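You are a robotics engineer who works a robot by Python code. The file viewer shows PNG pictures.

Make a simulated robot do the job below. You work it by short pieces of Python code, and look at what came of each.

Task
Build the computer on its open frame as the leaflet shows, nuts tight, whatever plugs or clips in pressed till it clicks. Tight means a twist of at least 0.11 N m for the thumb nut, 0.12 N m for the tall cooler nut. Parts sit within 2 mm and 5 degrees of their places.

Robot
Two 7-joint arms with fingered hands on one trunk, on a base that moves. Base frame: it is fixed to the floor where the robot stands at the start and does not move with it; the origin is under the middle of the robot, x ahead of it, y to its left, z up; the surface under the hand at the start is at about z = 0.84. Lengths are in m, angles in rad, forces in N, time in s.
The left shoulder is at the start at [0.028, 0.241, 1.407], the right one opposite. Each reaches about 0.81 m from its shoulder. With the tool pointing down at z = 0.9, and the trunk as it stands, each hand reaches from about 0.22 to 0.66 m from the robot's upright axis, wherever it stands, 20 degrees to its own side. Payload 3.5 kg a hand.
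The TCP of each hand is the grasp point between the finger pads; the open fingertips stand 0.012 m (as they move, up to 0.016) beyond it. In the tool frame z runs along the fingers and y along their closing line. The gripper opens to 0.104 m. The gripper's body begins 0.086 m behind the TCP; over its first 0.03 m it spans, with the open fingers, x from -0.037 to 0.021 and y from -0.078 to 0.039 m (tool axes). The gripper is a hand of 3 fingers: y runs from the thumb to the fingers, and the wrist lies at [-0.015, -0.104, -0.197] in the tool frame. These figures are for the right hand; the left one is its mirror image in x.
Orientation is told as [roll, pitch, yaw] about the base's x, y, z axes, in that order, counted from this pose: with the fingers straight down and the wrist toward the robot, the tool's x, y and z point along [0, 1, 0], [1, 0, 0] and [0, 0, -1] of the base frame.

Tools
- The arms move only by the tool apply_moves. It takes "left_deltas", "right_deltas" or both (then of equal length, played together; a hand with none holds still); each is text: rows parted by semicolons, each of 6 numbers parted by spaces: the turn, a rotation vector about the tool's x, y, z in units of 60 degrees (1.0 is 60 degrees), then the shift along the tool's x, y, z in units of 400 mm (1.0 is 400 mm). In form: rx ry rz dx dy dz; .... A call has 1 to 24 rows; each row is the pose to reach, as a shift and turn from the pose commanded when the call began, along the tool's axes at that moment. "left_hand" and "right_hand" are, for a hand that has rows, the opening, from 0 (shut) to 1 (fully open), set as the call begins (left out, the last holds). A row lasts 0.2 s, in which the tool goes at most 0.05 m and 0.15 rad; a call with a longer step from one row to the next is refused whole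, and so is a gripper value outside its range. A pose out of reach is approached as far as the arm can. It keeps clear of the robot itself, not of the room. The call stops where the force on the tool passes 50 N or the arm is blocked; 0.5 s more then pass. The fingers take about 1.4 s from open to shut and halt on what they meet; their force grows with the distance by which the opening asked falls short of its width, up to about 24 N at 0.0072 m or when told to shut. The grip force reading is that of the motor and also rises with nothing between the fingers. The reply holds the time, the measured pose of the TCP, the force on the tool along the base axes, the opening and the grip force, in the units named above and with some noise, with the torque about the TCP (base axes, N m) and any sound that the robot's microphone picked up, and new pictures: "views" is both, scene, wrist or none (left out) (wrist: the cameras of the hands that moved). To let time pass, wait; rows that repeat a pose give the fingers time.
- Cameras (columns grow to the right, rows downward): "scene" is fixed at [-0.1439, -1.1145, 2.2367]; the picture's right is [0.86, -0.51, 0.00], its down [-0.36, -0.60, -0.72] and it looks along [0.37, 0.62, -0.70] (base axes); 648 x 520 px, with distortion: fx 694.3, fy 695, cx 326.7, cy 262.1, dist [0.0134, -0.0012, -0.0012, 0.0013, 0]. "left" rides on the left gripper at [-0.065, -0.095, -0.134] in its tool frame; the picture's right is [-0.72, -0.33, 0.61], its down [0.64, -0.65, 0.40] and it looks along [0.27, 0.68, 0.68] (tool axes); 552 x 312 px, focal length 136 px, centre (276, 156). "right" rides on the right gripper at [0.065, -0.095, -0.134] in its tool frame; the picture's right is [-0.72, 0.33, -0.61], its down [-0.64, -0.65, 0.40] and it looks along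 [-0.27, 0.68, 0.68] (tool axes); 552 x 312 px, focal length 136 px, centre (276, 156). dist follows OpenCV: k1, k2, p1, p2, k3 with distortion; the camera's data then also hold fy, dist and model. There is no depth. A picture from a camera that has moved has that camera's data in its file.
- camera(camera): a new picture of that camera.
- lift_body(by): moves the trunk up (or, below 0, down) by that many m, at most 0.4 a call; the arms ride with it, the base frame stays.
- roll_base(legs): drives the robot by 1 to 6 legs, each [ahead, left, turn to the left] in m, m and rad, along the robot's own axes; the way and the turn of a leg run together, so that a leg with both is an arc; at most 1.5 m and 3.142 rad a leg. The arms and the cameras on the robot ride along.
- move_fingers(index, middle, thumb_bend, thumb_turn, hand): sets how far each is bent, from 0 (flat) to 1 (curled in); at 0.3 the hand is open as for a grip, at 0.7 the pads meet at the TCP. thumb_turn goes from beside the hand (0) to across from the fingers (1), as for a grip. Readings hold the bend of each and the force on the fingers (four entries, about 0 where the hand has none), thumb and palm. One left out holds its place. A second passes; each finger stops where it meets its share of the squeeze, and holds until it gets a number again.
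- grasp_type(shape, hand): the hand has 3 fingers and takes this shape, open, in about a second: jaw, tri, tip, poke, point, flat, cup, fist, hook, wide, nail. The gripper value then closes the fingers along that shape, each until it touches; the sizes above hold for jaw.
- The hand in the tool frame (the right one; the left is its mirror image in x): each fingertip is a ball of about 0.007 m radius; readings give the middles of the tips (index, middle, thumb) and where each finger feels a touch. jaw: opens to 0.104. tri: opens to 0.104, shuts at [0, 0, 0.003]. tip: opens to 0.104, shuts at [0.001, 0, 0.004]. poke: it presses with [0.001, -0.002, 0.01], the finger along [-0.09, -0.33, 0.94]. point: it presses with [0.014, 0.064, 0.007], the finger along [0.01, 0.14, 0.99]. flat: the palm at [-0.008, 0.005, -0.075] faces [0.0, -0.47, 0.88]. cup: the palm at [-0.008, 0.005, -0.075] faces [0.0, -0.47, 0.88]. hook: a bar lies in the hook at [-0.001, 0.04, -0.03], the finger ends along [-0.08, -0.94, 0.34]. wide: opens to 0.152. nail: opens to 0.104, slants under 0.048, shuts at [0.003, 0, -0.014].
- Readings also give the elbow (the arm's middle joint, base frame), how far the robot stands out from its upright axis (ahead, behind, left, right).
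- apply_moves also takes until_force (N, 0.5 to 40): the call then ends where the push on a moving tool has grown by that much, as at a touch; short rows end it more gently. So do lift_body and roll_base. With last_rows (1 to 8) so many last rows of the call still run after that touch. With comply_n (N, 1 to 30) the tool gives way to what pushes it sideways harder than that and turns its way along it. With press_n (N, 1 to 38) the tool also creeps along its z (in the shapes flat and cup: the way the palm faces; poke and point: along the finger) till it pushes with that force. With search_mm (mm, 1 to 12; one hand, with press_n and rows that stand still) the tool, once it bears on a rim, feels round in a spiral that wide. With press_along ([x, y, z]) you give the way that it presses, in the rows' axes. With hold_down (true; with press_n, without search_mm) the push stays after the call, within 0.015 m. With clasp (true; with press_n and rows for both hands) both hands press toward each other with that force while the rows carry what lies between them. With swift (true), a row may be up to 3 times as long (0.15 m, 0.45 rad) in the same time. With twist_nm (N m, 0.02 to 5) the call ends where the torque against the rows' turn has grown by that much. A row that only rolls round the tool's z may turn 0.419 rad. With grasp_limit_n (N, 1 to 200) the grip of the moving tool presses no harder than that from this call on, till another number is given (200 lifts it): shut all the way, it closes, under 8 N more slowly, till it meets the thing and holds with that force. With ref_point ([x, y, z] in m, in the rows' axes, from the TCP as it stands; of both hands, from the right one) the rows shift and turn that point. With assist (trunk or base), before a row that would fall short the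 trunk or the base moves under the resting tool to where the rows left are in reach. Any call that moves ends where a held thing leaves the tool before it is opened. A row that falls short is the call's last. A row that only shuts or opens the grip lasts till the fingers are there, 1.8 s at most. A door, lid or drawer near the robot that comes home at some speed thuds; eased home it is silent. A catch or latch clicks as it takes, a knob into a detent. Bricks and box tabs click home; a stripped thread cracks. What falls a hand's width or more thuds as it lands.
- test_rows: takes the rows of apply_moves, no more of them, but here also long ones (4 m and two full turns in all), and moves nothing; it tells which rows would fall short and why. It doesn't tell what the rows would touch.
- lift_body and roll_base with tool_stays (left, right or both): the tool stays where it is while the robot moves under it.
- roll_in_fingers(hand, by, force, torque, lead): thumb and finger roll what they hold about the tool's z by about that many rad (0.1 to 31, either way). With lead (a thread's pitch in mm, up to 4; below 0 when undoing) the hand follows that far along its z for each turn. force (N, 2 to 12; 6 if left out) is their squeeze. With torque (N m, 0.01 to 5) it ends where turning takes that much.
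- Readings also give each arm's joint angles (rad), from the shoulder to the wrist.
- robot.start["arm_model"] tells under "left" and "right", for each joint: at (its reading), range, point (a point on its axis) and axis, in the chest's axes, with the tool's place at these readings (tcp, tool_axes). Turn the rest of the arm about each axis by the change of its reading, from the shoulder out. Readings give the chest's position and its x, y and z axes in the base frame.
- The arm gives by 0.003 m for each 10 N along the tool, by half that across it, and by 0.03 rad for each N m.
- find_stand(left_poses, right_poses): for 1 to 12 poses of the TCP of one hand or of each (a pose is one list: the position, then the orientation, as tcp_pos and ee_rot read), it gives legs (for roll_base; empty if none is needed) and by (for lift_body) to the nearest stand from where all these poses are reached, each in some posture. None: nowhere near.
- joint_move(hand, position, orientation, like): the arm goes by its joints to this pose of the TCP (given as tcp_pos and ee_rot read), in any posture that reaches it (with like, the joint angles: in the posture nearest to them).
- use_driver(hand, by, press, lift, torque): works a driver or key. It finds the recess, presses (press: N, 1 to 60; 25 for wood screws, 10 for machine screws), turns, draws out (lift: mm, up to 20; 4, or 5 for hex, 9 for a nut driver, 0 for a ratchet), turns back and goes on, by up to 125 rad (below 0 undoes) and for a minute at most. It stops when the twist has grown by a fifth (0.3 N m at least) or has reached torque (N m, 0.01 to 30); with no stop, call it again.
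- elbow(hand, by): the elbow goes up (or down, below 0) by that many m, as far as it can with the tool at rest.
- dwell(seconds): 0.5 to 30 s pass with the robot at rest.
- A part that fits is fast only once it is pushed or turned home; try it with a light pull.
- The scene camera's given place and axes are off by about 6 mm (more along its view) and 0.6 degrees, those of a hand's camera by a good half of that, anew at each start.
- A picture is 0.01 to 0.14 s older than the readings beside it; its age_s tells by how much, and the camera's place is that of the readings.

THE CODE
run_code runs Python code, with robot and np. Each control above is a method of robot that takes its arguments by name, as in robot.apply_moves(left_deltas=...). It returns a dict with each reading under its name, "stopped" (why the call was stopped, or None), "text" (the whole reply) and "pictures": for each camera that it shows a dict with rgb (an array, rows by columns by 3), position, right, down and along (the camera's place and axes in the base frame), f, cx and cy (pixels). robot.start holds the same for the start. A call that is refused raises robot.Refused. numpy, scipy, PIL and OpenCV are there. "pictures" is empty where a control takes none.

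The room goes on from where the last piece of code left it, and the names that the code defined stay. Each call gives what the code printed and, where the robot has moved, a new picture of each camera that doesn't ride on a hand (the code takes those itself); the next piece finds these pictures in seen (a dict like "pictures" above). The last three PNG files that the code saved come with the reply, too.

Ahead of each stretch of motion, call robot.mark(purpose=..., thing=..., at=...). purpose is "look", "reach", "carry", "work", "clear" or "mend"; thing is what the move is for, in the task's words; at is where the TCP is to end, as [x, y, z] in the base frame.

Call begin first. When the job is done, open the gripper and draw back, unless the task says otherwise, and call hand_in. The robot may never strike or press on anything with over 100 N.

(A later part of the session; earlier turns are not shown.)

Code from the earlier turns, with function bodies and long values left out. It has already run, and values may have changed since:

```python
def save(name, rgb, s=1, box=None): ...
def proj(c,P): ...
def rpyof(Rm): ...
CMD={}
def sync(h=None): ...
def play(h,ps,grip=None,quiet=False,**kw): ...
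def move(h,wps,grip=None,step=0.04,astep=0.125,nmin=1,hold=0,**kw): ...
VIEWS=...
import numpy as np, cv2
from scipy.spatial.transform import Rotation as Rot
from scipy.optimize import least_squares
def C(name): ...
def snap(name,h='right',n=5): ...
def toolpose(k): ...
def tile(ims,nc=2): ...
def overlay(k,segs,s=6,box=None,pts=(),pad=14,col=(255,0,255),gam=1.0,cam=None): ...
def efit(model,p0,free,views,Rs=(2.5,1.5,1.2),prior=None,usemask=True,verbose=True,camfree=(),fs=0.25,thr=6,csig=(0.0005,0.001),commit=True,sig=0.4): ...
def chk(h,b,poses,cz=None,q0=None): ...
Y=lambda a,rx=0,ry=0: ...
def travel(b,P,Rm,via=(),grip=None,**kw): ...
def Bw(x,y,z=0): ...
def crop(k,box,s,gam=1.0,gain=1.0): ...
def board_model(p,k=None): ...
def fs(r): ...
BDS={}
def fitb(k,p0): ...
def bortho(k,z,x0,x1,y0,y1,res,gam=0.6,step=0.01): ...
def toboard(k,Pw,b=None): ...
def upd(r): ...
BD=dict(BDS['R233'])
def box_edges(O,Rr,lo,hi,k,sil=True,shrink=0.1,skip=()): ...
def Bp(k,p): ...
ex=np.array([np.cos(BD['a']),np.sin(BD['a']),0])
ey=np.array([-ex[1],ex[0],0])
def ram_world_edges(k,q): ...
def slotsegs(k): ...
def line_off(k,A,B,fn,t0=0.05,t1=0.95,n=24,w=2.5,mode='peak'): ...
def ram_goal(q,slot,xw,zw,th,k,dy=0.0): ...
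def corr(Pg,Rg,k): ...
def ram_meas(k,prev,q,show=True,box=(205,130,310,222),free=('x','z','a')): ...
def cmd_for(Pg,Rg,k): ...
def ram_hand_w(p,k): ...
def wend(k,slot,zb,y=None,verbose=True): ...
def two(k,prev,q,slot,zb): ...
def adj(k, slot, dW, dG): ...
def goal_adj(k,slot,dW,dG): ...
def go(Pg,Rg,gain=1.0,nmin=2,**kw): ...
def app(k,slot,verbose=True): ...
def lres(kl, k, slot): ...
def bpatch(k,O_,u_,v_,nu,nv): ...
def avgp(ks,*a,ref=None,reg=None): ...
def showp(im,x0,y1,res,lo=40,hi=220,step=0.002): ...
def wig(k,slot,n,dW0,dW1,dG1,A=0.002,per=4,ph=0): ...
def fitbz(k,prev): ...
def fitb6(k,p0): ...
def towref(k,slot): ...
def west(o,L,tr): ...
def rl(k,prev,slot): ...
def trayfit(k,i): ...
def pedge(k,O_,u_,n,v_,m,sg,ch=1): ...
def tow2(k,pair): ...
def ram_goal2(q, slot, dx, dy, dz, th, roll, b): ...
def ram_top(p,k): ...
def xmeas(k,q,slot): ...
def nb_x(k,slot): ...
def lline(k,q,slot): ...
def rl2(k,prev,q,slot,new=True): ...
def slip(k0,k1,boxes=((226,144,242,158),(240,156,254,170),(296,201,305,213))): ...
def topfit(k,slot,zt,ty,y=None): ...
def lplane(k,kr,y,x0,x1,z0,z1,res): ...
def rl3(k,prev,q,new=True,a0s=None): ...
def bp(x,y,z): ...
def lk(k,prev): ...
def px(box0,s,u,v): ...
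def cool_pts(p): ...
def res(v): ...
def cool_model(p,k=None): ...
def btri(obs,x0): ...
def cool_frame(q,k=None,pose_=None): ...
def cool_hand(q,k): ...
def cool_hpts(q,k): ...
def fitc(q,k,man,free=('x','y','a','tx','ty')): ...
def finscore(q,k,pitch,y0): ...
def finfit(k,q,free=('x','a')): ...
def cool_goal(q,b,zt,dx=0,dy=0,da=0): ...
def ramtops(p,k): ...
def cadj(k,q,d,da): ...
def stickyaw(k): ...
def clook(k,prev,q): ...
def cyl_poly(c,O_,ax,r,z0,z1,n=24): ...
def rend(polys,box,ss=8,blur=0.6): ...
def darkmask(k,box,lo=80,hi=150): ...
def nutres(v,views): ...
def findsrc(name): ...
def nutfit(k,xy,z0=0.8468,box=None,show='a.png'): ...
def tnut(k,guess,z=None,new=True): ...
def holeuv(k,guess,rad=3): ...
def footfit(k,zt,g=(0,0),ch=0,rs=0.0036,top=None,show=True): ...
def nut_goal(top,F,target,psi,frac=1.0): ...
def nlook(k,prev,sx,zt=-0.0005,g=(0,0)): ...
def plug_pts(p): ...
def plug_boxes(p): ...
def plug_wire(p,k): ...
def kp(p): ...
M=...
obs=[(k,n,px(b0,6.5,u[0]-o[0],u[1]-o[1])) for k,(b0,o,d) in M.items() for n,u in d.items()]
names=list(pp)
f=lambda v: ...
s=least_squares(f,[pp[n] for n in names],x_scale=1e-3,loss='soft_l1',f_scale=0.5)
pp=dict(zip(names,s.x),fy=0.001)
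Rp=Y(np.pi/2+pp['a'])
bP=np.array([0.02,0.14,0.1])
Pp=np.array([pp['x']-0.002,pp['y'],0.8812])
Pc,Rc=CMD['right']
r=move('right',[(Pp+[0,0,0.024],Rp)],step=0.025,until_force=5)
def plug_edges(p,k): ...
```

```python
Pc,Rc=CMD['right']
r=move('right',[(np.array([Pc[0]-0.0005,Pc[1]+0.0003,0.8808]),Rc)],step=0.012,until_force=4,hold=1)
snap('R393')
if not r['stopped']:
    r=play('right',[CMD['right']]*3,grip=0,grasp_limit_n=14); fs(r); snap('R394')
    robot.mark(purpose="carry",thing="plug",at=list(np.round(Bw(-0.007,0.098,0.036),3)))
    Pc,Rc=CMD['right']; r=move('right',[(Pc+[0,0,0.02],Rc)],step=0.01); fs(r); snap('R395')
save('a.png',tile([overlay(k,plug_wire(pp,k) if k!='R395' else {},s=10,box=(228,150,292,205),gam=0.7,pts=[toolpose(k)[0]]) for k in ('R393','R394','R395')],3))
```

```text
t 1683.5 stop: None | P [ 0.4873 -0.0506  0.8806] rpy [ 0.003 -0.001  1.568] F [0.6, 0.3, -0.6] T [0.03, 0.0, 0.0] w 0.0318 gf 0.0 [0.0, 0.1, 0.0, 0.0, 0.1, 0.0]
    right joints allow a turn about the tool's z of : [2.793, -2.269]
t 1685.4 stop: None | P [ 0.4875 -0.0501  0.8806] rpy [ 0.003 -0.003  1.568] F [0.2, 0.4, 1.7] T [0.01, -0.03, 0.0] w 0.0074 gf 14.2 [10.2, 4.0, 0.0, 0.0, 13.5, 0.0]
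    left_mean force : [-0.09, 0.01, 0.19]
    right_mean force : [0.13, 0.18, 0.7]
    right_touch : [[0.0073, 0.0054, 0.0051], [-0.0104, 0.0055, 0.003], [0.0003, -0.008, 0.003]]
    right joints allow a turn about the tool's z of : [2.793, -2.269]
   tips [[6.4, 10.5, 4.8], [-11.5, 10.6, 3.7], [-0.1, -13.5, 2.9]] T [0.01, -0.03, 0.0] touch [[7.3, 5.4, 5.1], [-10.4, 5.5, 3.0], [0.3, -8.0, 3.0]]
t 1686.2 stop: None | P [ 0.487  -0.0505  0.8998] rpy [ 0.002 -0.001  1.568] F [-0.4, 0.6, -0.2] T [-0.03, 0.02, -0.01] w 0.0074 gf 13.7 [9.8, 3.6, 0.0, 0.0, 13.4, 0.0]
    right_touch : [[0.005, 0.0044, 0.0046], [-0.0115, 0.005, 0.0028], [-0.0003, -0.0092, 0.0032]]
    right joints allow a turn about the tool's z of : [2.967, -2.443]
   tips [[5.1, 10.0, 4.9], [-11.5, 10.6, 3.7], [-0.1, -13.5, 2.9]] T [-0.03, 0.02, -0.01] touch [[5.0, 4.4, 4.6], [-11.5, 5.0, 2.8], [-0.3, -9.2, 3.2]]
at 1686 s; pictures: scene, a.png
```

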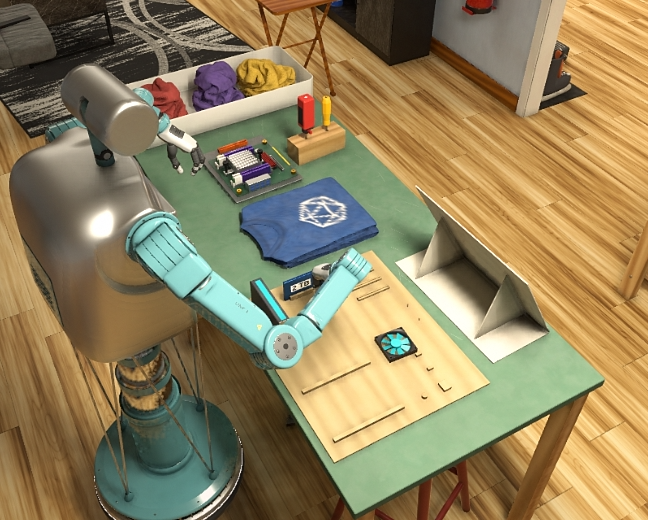

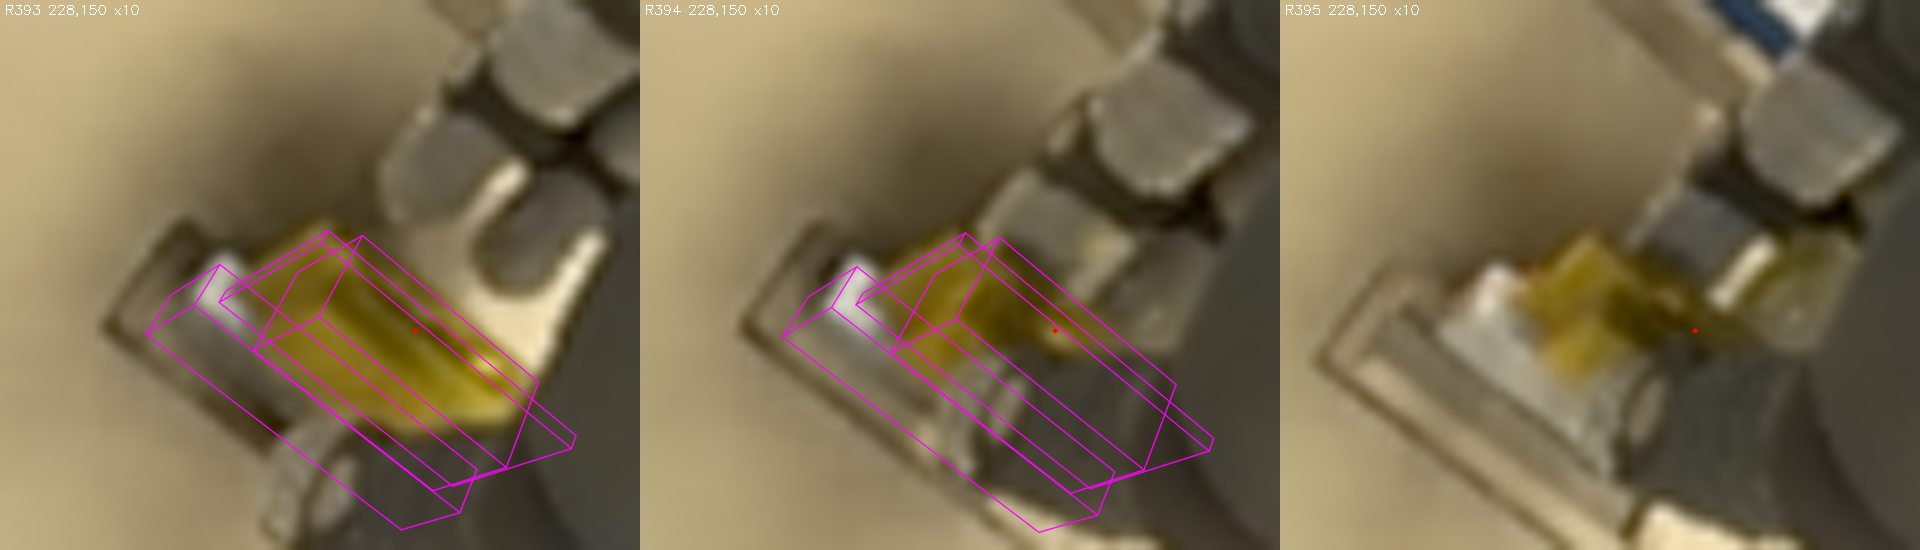

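```python
Pc,Rc=CMD['right']
bF=np.array([0.04,0.68,0.2]); Ph=Bw(-0.0047-0.0025,0.098,0.113); Rh=Y(np.pi/2+0.02)
r=travel(bF,Ph,Rh,via=[(Pc+[0.003,0,0.055],Rc)]); fs(r)
snap('R396'); fitb('R396',BDS['R375']); print({k:round(float(BDS['R396'][k]),4) for k in 'xya'})
save('a.png',tile([crop('R396',(170,120,310,260),6,gam=0.7),crop('R396',(232,155,284,205),16,gam=0.6)]))
```

```text
base [0.0335, 0.6699, 0.217] stop None
    right P [0.5813 0.6978 0.9755] rpy [-0.003  0.002  1.608] F [-0.6, -0.2, -0.5] T [-0.03, 0.02, 0.01] w 0.0083 gf 14.4 [9.8, 3.7, 0.0, 0.0, 13.3, 0.0]
   tips [[5.4, 8.9, 4.2], [-10.0, 10.5, 3.0], [0.3, -14.2, 2.9]] T [-0.03, 0.02, 0.01] touch [[5.6, 5.4, 4.4], [-10.0, 4.2, 3.0], [0.0, -9.1, 2.5]]
{'x': 0.5984, 'y': 0.5981, 'a': 0.0203}
at 1691 s; pictures: scene, a.png
```

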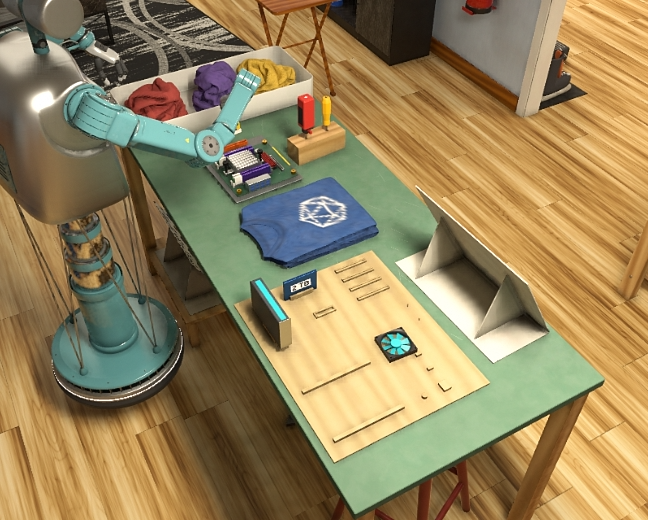

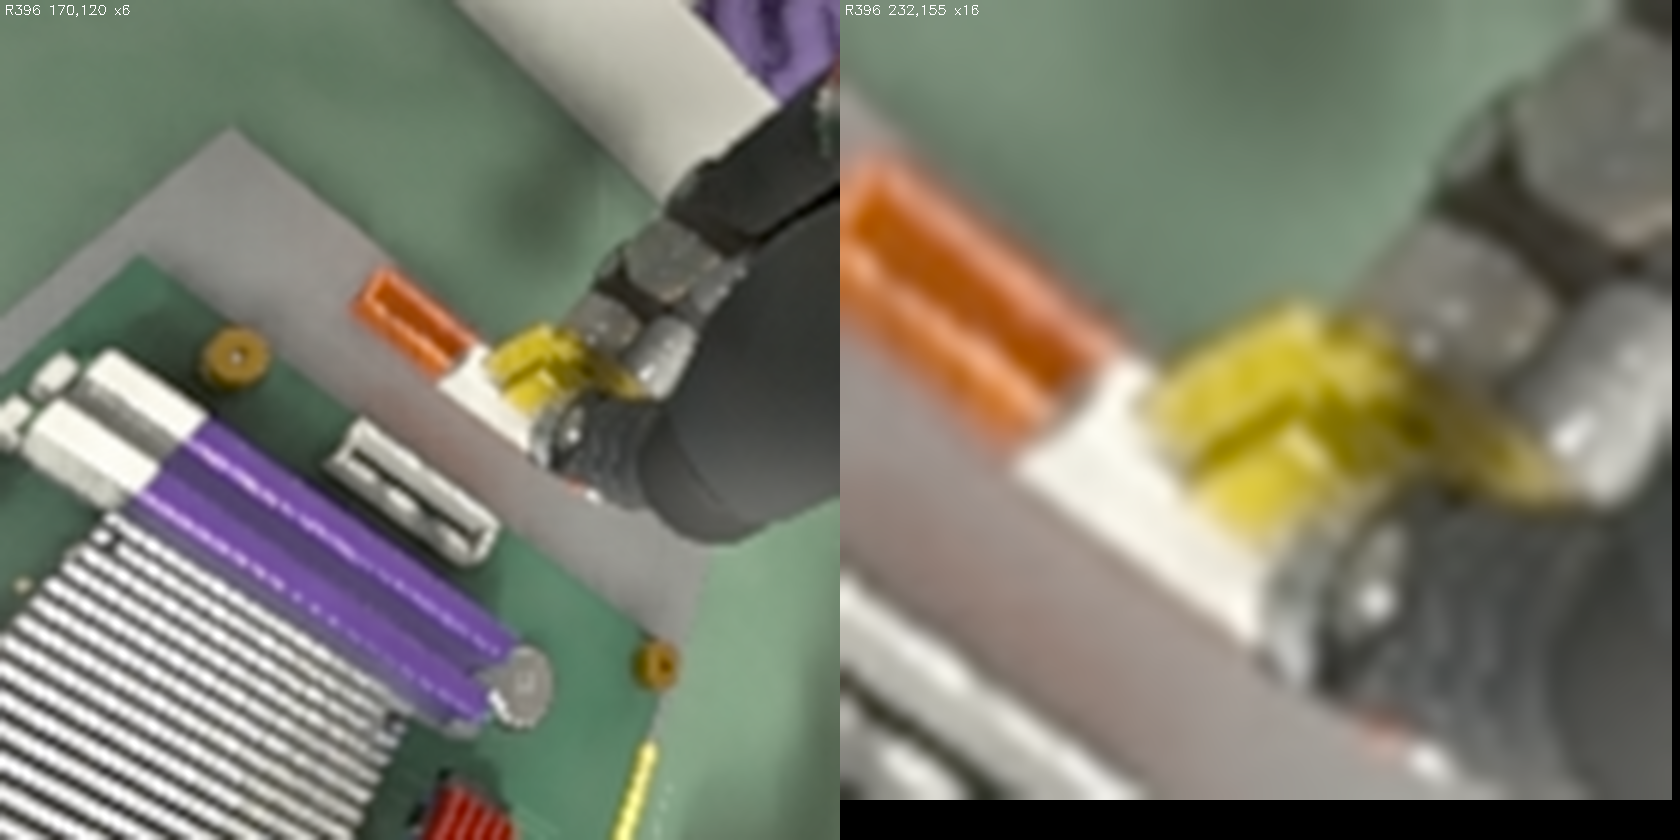

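```python
MP=np.diag([-1.,1,-1])
def plug_frame(q,k=None,pose_=None):
    P,Rm=pose_ or toolpose(k); return P+Rm@np.array([q['x'],q['y'],q['z']]),Rm@Rot.from_euler('xyz',[q['tx'],q['ty'],q['a']]).as_matrix()@MP
ZT=pp['zt']
def plug_hand(q,k):
    O_,D=plug_frame(q,k); W=lambda x,y,z:O_+D@np.array([x,y,z-ZT]); g=pp.get; zb=q.get('z0',0.846); wx=g('wx'); wy=g('wy')
    return {'wb':(W(-wx+0.002,-wy,zb),W(0.005,-wy,zb)),'we':(W(-wx,wy,zb+0.003),W(-wx,wy,g('zw')-0.001)),'wbe':(W(-wx,-wy+0.001,zb),W(-wx,wy-0.001,zb)),'wt':(W(-wx+0.0005,wy,g('zw')),W(-wx+0.003,wy,g('zw'))),
            'fe':(W(-g('fx'),0.001,g('zw')+0.003),W(-g('fx'),0.001,g('zf')-0.002)),'bb':(W(-g('bx')+0.001,-g('by'),g('zb')),W(-0.007,-g('by'),g('zb'))),
            'bt':(W(0.004,g('by'),ZT),W(0.013,g('by'),ZT))}
def plug_wireh(q,k):
    O_,D=plug_frame(q,k); O_=O_-D@np.array([0,0,ZT]); out={}
    for i_,(lo,hi) in enumerate(plug_boxes(pp)):
        for n,sg in box_edges(O_,D,np.array(lo),np.array(hi),k,sil=False,shrink=0).items(): out[(i_,n)]=sg
    return out
P_,R_=toolpose('R394'); o=R_.T@(np.array([pp['x']-0.0007,pp['y']+0.0003,ZT])-P_); print(o)
qp=dict(x=o[0],y=-0.0015,z=o[2],a=0.0,tx=0.0,ty=0.0)
qp0=efit(plug_hand,qp,('x','y','tx'),['R394'],Rs=(2,1.5,1.2),usemask=False,verbose=2)
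qp1=efit(plug_hand,qp,('x','y','tx','a'),['R396'],Rs=(2.5,1.5,1.2),usemask=False,verbose=2,prior={'y':(-0.0015,0.0007)})
save('a.png',tile([overlay('R396',plug_wireh(qp1,'R396'),s=16,box=(232,155,284,205),gam=0.7),overlay('R396',plug_hand(qp1,'R396'),s=16,box=(232,155,284,205),gam=0.7)]))
```

```text
[-0.0021 -0.0017 -0.0014]
n 24 med px 0.143 x=-0.0026(0.3) y=-0.0006(0.5) tx=0.0868(18.4)
[('R394', 'wb', 9, -0.03), ('R394', 'we', 2, 0.67), ('R394', 'wbe', 2, 0.51), ('R394', 'wt', 2, -1.02), ('R394', 'fe', 5, -0.3), ('R394', 'bb', 1, 0.04), ('R394', 'bt', 3, 0.22)]
n 22 med px 0.057 x=-0.0036(0.3) y=-0.0017(0.4) tx=0.0008(13.6) a=-0.0234(15.4)
[('R396', 'wb', 9, -0.01), ('R396', 'we', 1, 0.44), ('R396', 'wbe', 1, 0.73), ('R396', 'wt', 2, -0.0), ('R396', 'fe', 4, -0.08), ('R396', 'bb', 2, 0.37), ('R396', 'bt', 3, -0.03)]
at 1691 s; pictures: a.png
```

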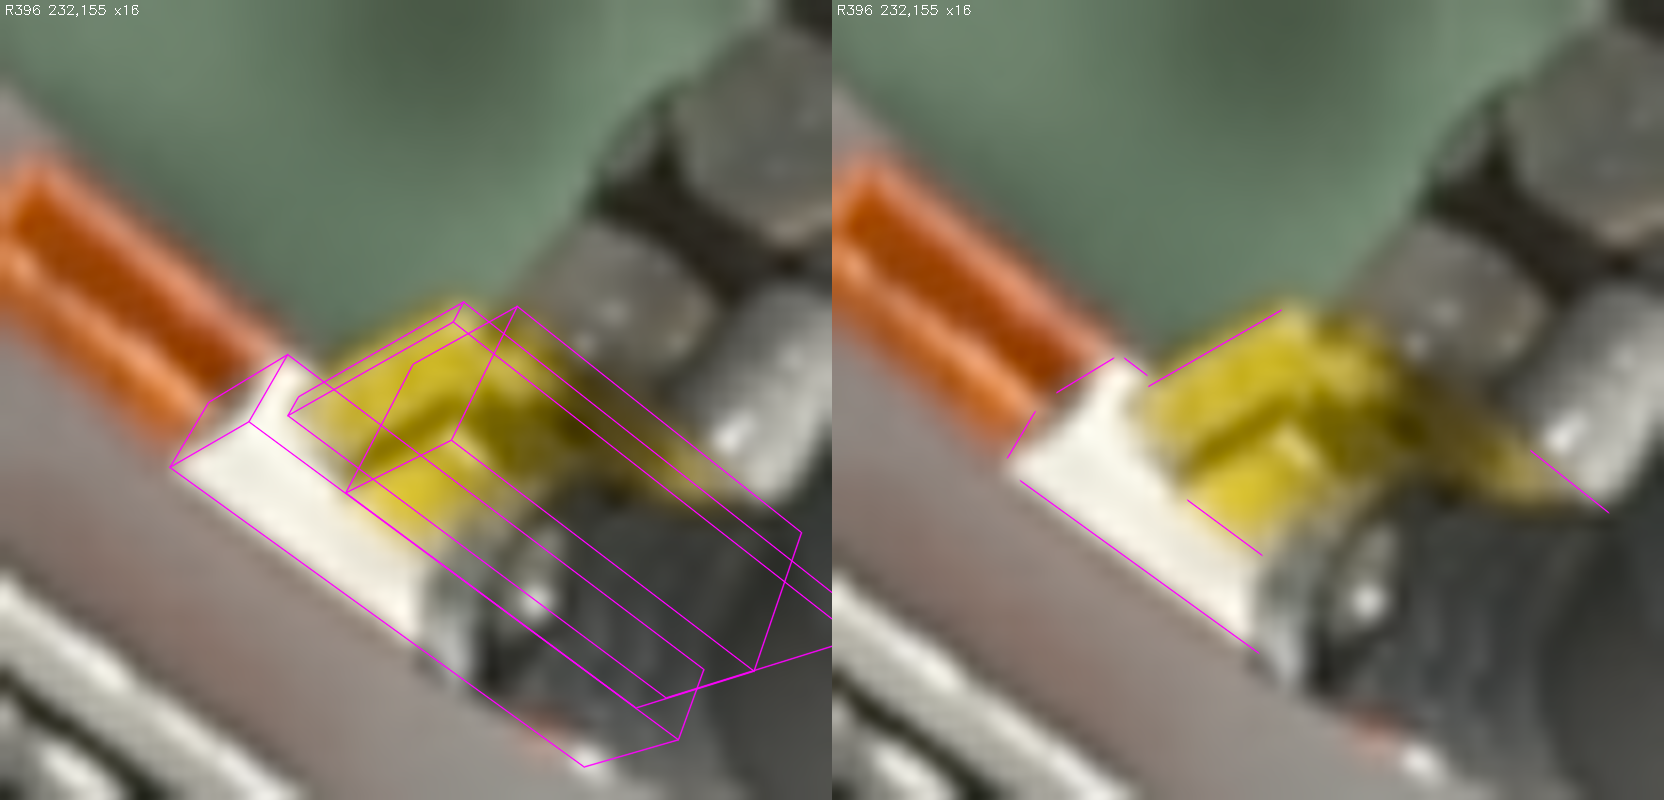

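```python
qp=dict(qp1,x=-0.0033,a=-0.018)
def plug_goal(q,b,zbot,dx=0,dy=0):
    Dw=Rot.from_euler('z',b['a']).as_matrix(); Ow=np.array([b['x'],b['y'],b['z']])+Dw@np.array([-0.0045+dx,0.0978+dy,zbot+ZT-0.846])
    Rm=Dw@(Rot.from_euler('xyz',[q['tx'],q['ty'],q['a']]).as_matrix()@MP).T
    return Ow-Rm@np.array([q['x'],q['y'],q['z']]),Rm
Pg,Rg=plug_goal(qp,dict(BDS['R396'],x=0.5988,y=0.5987),0.0155); print(Pg,rpyof(Rg))
r=move('right',[(Pg+[0,0,0.02],Rg)],step=0.025,quiet=True)
r=move('right',[(Pg,Rg)],step=0.01,until_force=3,hold=1)
def sock(k,z=0.012):
    c=[(-0.0323,0.0905),(0.0233,0.0905),(0.0233,0.1051),(-0.0323,0.1051)]
    return {i:(Bp(k,(*c[i-1],z)),Bp(k,(*c[i],z))) for i in range(4)}
def plook(k,prev,q):
    snap(k); BDS[k]=efit(board_model,dict(BD,**dict(BDS[prev],a=0.02)),['x','y'],[k],thr=4,Rs=(3,2,1.2),verbose=False); snap('L'+k[1:],h='left')
    O_,D=plug_frame(q,k); E=[toboard(k,O_+D@np.array([s_*0.0242,0,0.846-ZT]))*1e3 for s_ in (-1,1)]
    print('board',{n:round(float(BDS[k][n]),4) for n in 'xya'},'tab ends (rigid)',np.round(E,1).tolist(),'tcp',(toboard(k,toolpose(k)[0])*1e3).round(1))
    save('a.png',tile([overlay(k,{**plug_hand(q,k),**sock(k)},s=16,box=(228,160,280,215),gam=0.7),bortho(k,0.012,-0.045,0.035,0.075,0.125,0.00009,gam=0.8)]))
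    kl='L'+k[1:]; u=proj(C(kl),Bw(-0.0045,0.098,0.02)[None])[0]; save('b.png',crop(kl,(int(u[0])-18,int(u[1])-15,int(u[0])+18,int(u[1])+13),20,gam=0.7))
plook('R397','R396',qp)
```

```text
[0.589  0.6981 0.913 ] [ 0.     -0.0008  1.5731]
t 1693.7 stop: None | P [0.5904 0.6971 0.912 ] rpy [-0.001  0.002  1.576] F [0.1, 0.1, -0.1] T [-0.03, 0.02, -0.01] w 0.0083 gf 14.3 [9.8, 3.7, 0.1, 0.1, 13.3, 0.1]
    right_touch : [[0.005, 0.0053, 0.0048], [-0.0097, 0.0044, 0.0035], [0.0, -0.0088, 0.0027]]
    right joints allow a turn about the tool's z of : [2.967, -0.524]
board {'x': 0.5995, 'y': 0.5984, 'a': 0.02} tab ends (rigid) [[-28.3, 96.8, 14.9], [20.1, 96.9, 14.9]] tcp [-7.4 98.8 49.2]
at 1694 s; pictures: scene, a.png, b.png
```

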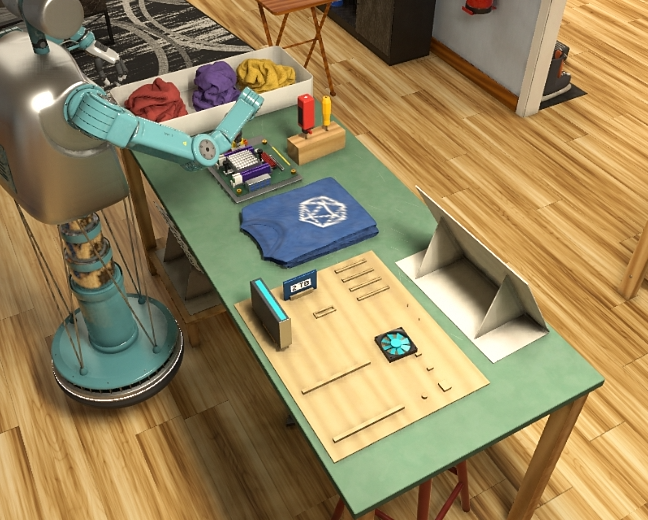

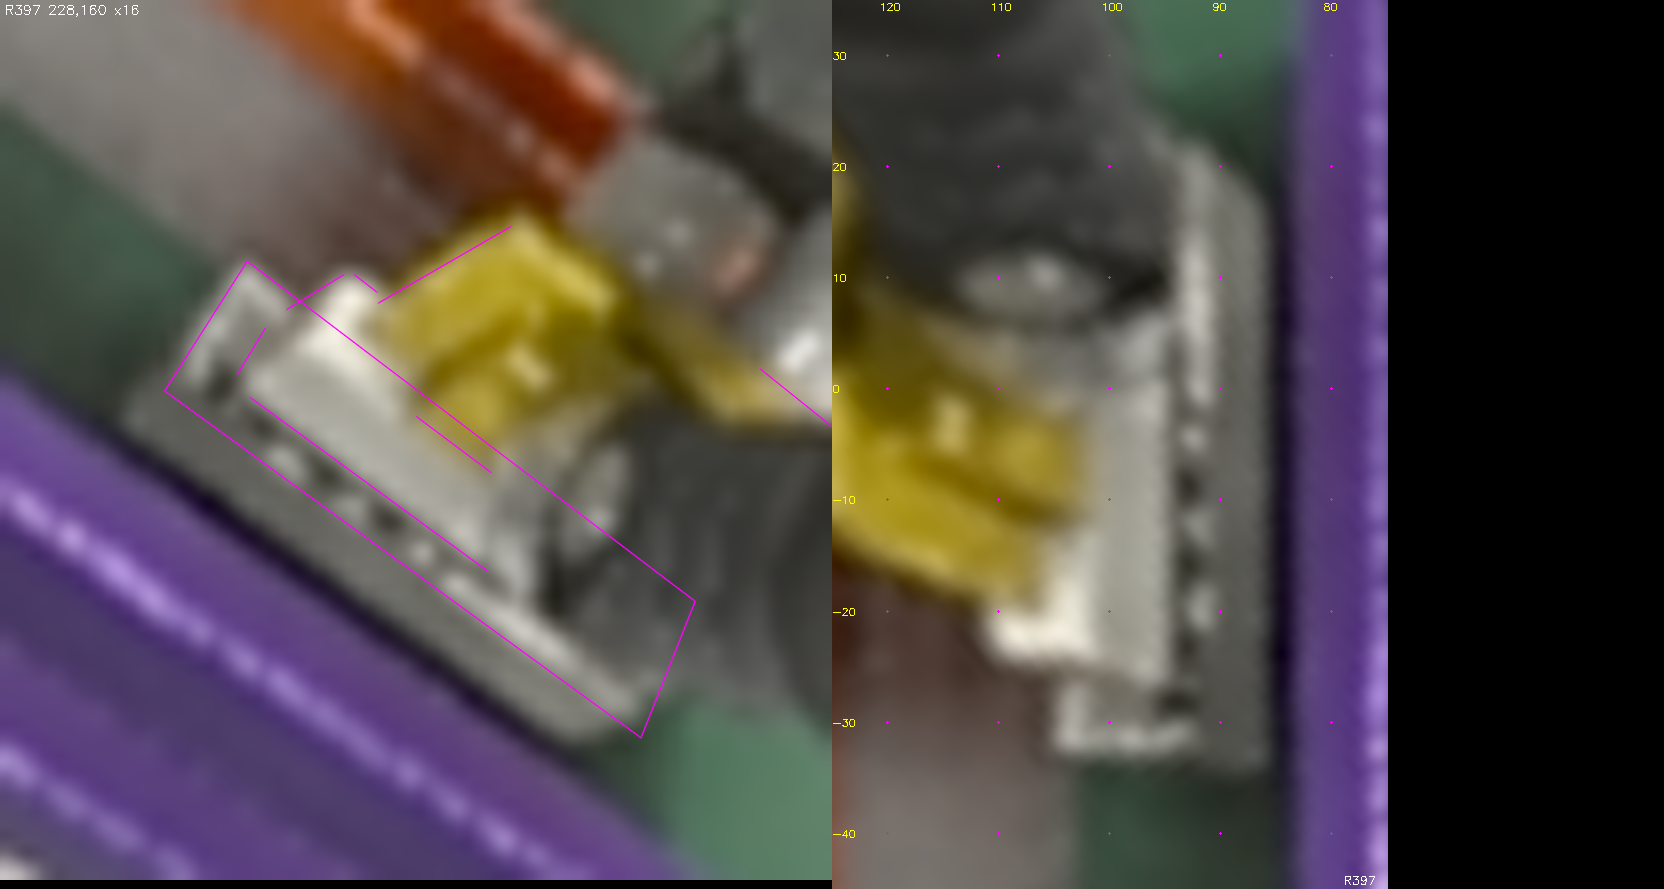

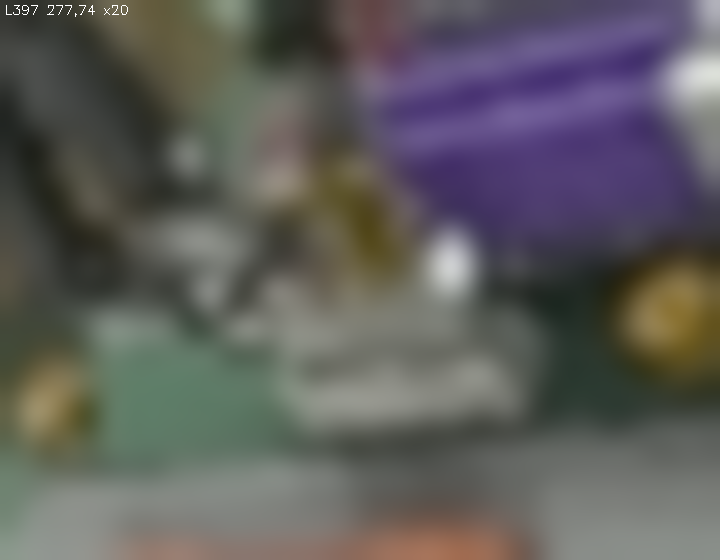

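```python
robot.mark(purpose="work",thing="plug",at=list(np.round(Bw(-0.008,0.0998,0.036),3)))
Pc,Rc=CMD['right']; Pq=Pc+ey*0.0009-ex*0.0008
r=play('right',[(Pq+[0,0,-z_],Rc) for z_ in (0.0005,0.0015,0.003,0.005,0.007,0.009,0.011)],until_force=3.5); fs(r)
plook('R398','R397',qp)
```

```text
t 1695.8 stop: stopped in row 7 (right hand): the force on the tool changed by as much as was asked; the commanded pose now lies on the row's line, as far along as the tool got | P [0.5879 0.6989 0.9049] rpy [-0.001  0.002  1.576] F [-0.3, 0.1, 0.1] T [-0.02, -0.02, -0.01] w 0.0083 gf 14.1 [9.9, 3.6, 0.0, 0.0, 13.7, 0.1]
    right_touch : [[0.0054, 0.0049, 0.0041], [-0.01, 0.0047, 0.0035], [-0.0004, -0.0092, 0.0035]]
    right joints allow a turn about the tool's z of : [2.967, -0.524]
    stopped in row 7 (right hand) : the force on the tool changed by as much as was asked; the commanded pose now lies on the row's line, as far along as the tool got
   tips [[5.4, 8.9, 4.2], [-10.0, 10.5, 3.0], [0.3, -14.2, 2.9]] T [-0.02, -0.02, -0.01] touch [[5.4, 4.9, 4.1], [-10.0, 4.7, 3.5], [-0.4, -9.2, 3.5]]
board {'x': 0.5989, 'y': 0.599, 'a': 0.02} tab ends (rigid) [[-29.7, 98.3, 7.8], [18.7, 98.5, 7.8]] tcp [ -8.8 100.3  42.1]
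at 1696 s; pictures: scene, a.png, b.png
```

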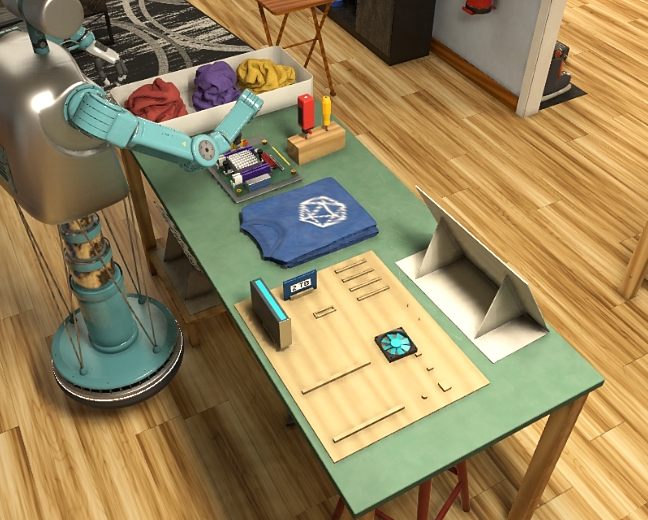

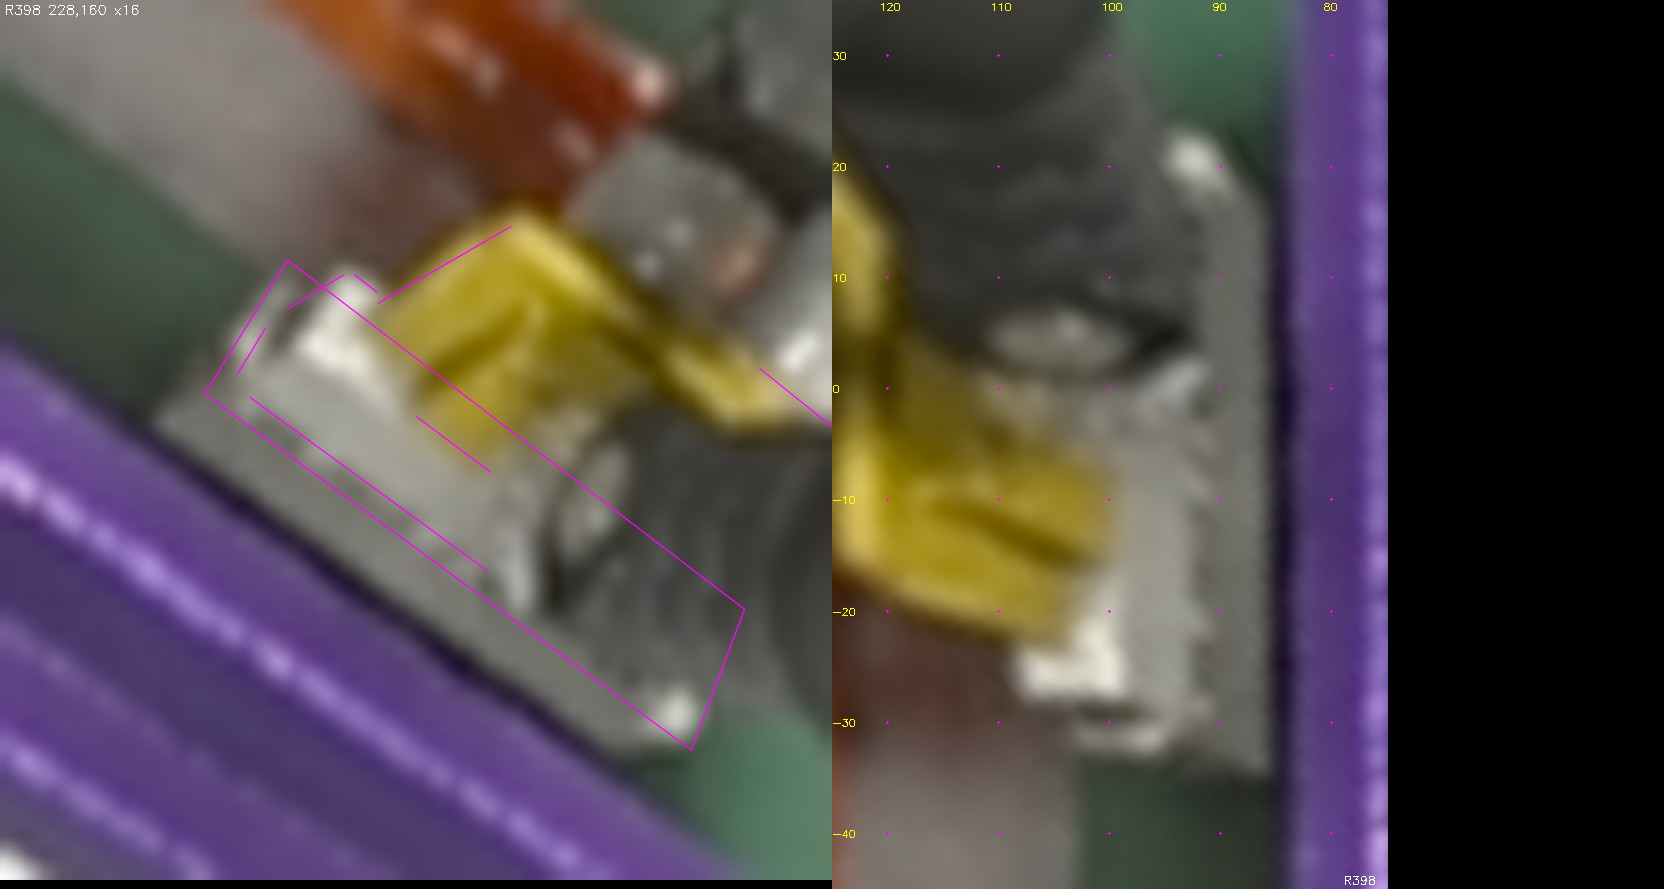

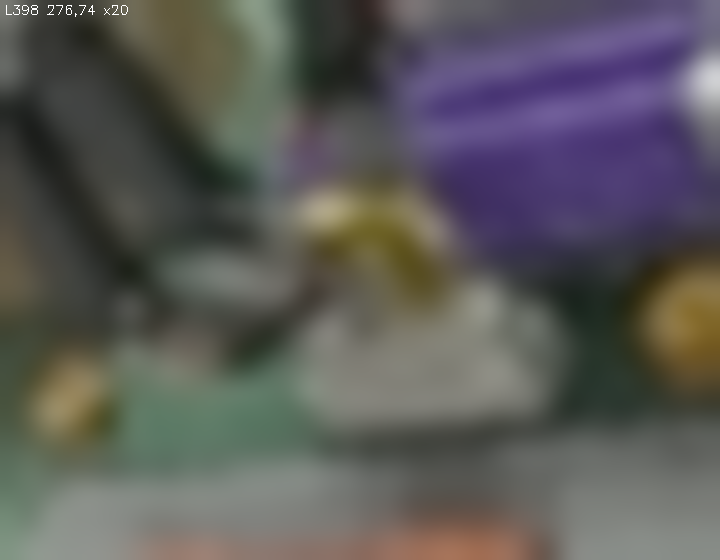

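```python
Pc,Rc=CMD['right']; Pq=Pc-ey*0.0003+ex*0.0005
r=play('right',[(Pq,Rc)]*2,grip=0,grasp_limit_n=22,quiet=True); print(r['right_finger forces'])
r=play('right',[(Pq+[0,0,-z_],Rc) for z_ in (0.002,0.004,0.007,0.010,0.013,0.016,0.019)],until_force=18); fs(r)
plook('R399','R398',qp)
```

```text
[16.3, 5.2, 0.0, 0.0, 21.0, 0.0]
   *** heard: snap
t 1698.9 stop: stopped in row 7 (right hand): the force on the tool changed by as much as was asked; the commanded pose now lies on the row's line, as far along as the tool got | P [0.5867 0.6994 0.8974] rpy [-0.005 -0.001  1.578] F [-4.7, -0.9, 4.7] T [-0.09, 0.02, 0.08] w 0.0068 gf 21.3 [17.6, 7.5, 0.0, 0.0, 24.0, 0.1]
    right_touch : [[0.0009, 0.0047, 0.004], [-0.0099, 0.0062, 0.0035], [-0.0013, -0.0085, 0.0029]]
    right joints allow a turn about the tool's z of : [2.967, -0.524]
    heard : snap
    stopped in row 7 (right hand) : the force on the tool changed by as much as was asked; the commanded pose now lies on the row's line, as far along as the tool got
   tips [[1.3, 9.1, 3.9], [-12.1, 10.3, 3.7], [-0.5, -14.0, 3.4]] T [-0.09, 0.02, 0.08] touch [[0.9, 4.7, 4.0], [-9.9, 6.2, 3.5], [-1.3, -8.5, 2.9]]
board {'x': 0.5987, 'y': 0.5998, 'a': 0.02} tab ends (rigid) [[-30.0, 97.7, -0.6], [18.4, 98.0, -0.3]] tcp [-9.2 99.6 33.8]
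at 1699 s; pictures: scene, a.png, b.png
```

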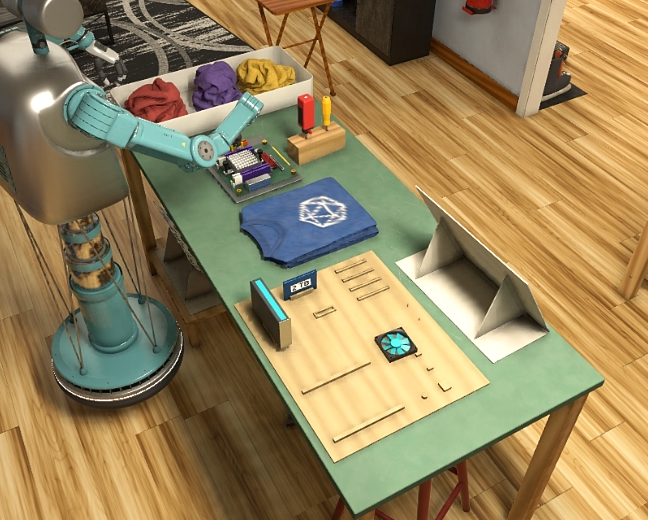

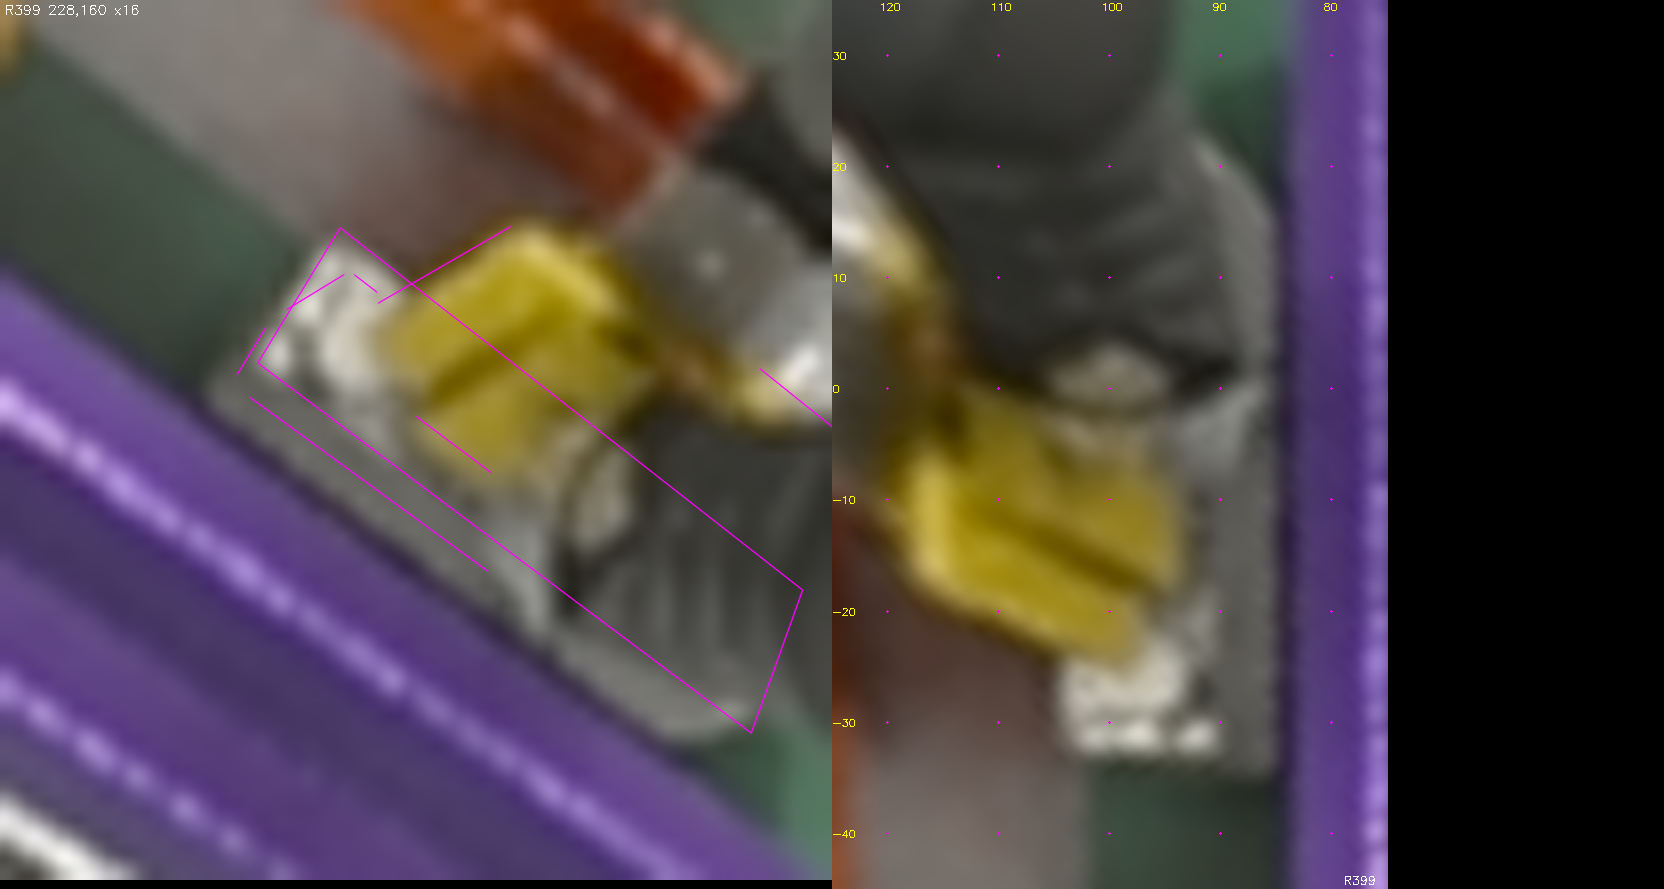

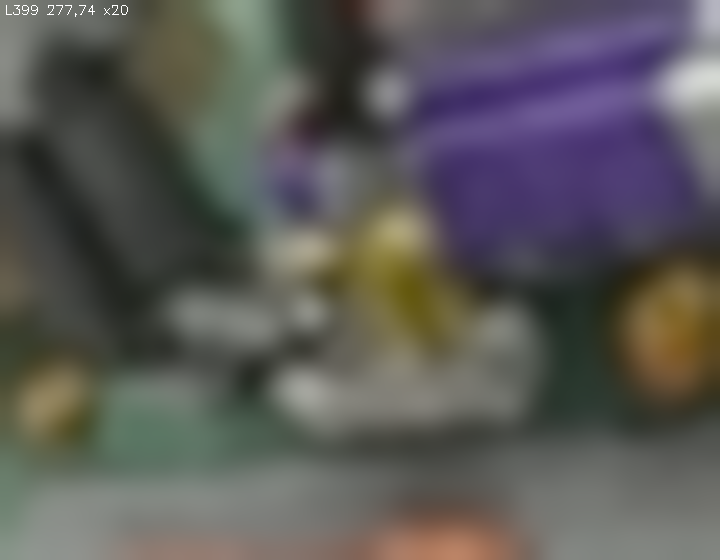

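```python
robot.mark(purpose="clear",thing="plug",at=list(np.round(Bw(-0.008,0.0998,0.08),3)))
Pc,Rc=CMD['right']
r=play('right',[(Pc+[0,0,0.001],Rc)],grip=0.19); fs(r)
r=play('right',[(Pc+[0,0,z_],Rc) for z_ in (0.008,0.02,0.04)],quiet=True)
snap('R400'); fitb('R400',BDS['R396']); print({k:round(float(BDS['R400'][k]),4) for k in 'xya'})
save('b.png',crop('R400',(190,130,320,250),7,gam=0.7))
ims=[]
for k,(h_,c_) in VIEWS.items():
    if h_!='right' or int(''.join(ch for ch in k if ch.isdigit()) or 0)<150: continue
    c=C(k); d=np.array([0.586,-0.245,0.86])-c['position']; u=proj(c,np.array([[0.586,-0.245,0.86]]))[0]
    if d@c['along']>0 and np.linalg.norm(d)<0.32 and 30<u[0]<522 and 22<u[1]<290:
        w=int(136*0.075/(d@c['along'])*1.1); ims.append(crop(k,(max(0,int(u[0])-w),max(0,int(u[1])-w),min(552,int(u[0])+w),min(312,int(u[1])+w)),500/(2*w),gam=0.7)); print(k,np.round(c['position'],3),u.round())
save('a.png',tile(ims[:12],3))
```

```text
t 1699.6 stop: None | P [0.5885 0.6987 0.8966] rpy [-0.002 -0.003  1.577] F [-1.0, 0.8, 0.7] T [0.03, 0.0, 0.02] w 0.0115 gf 0.1 [0.0, 0.0, 0.0, 0.0, 0.2, 0.1]
    right_touch : [None, None, [-0.0008, -0.0116, 0.0014]]
    right joints allow a turn about the tool's z of : [2.967, -0.524]
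   tips [[1.1, 10.6, 4.0], [-11.2, 12.0, 4.3], [-1.2, -15.9, 2.7]] T [0.03, 0.0, 0.02] touch [None, None, [-0.8, -11.6, 1.4]]
{'x': 0.5983, 'y': 0.5987, 'a': 0.0197}
R150 [ 0.641 -0.106  1.042] [279. 231.]
R151 [ 0.641 -0.104  0.998] [302. 230.]
R152 [ 0.47  -0.09   1.098] [275. 204.]
R229 [ 0.598 -0.191  1.031] [189. 288.]
R239 [ 0.359 -0.121  1.034] [298. 147.]
R240 [ 0.362 -0.107  1.007] [305. 141.]
R241 [ 0.363 -0.108  0.994] [309. 138.]
R242 [ 0.362 -0.107  1.009] [304. 142.]
R345 [ 0.485 -0.044  1.012] [321. 216.]
R346 [ 0.485 -0.044  1.013] [321. 216.]
R372 [ 0.582 -0.2    1.045] [170. 283.]
R373 [ 0.581 -0.201  1.023] [175. 288.]
R374 [ 0.581 -0.201  1.023] [175. 288.]
at 1701 s; pictures: scene, b.png, a.png
```

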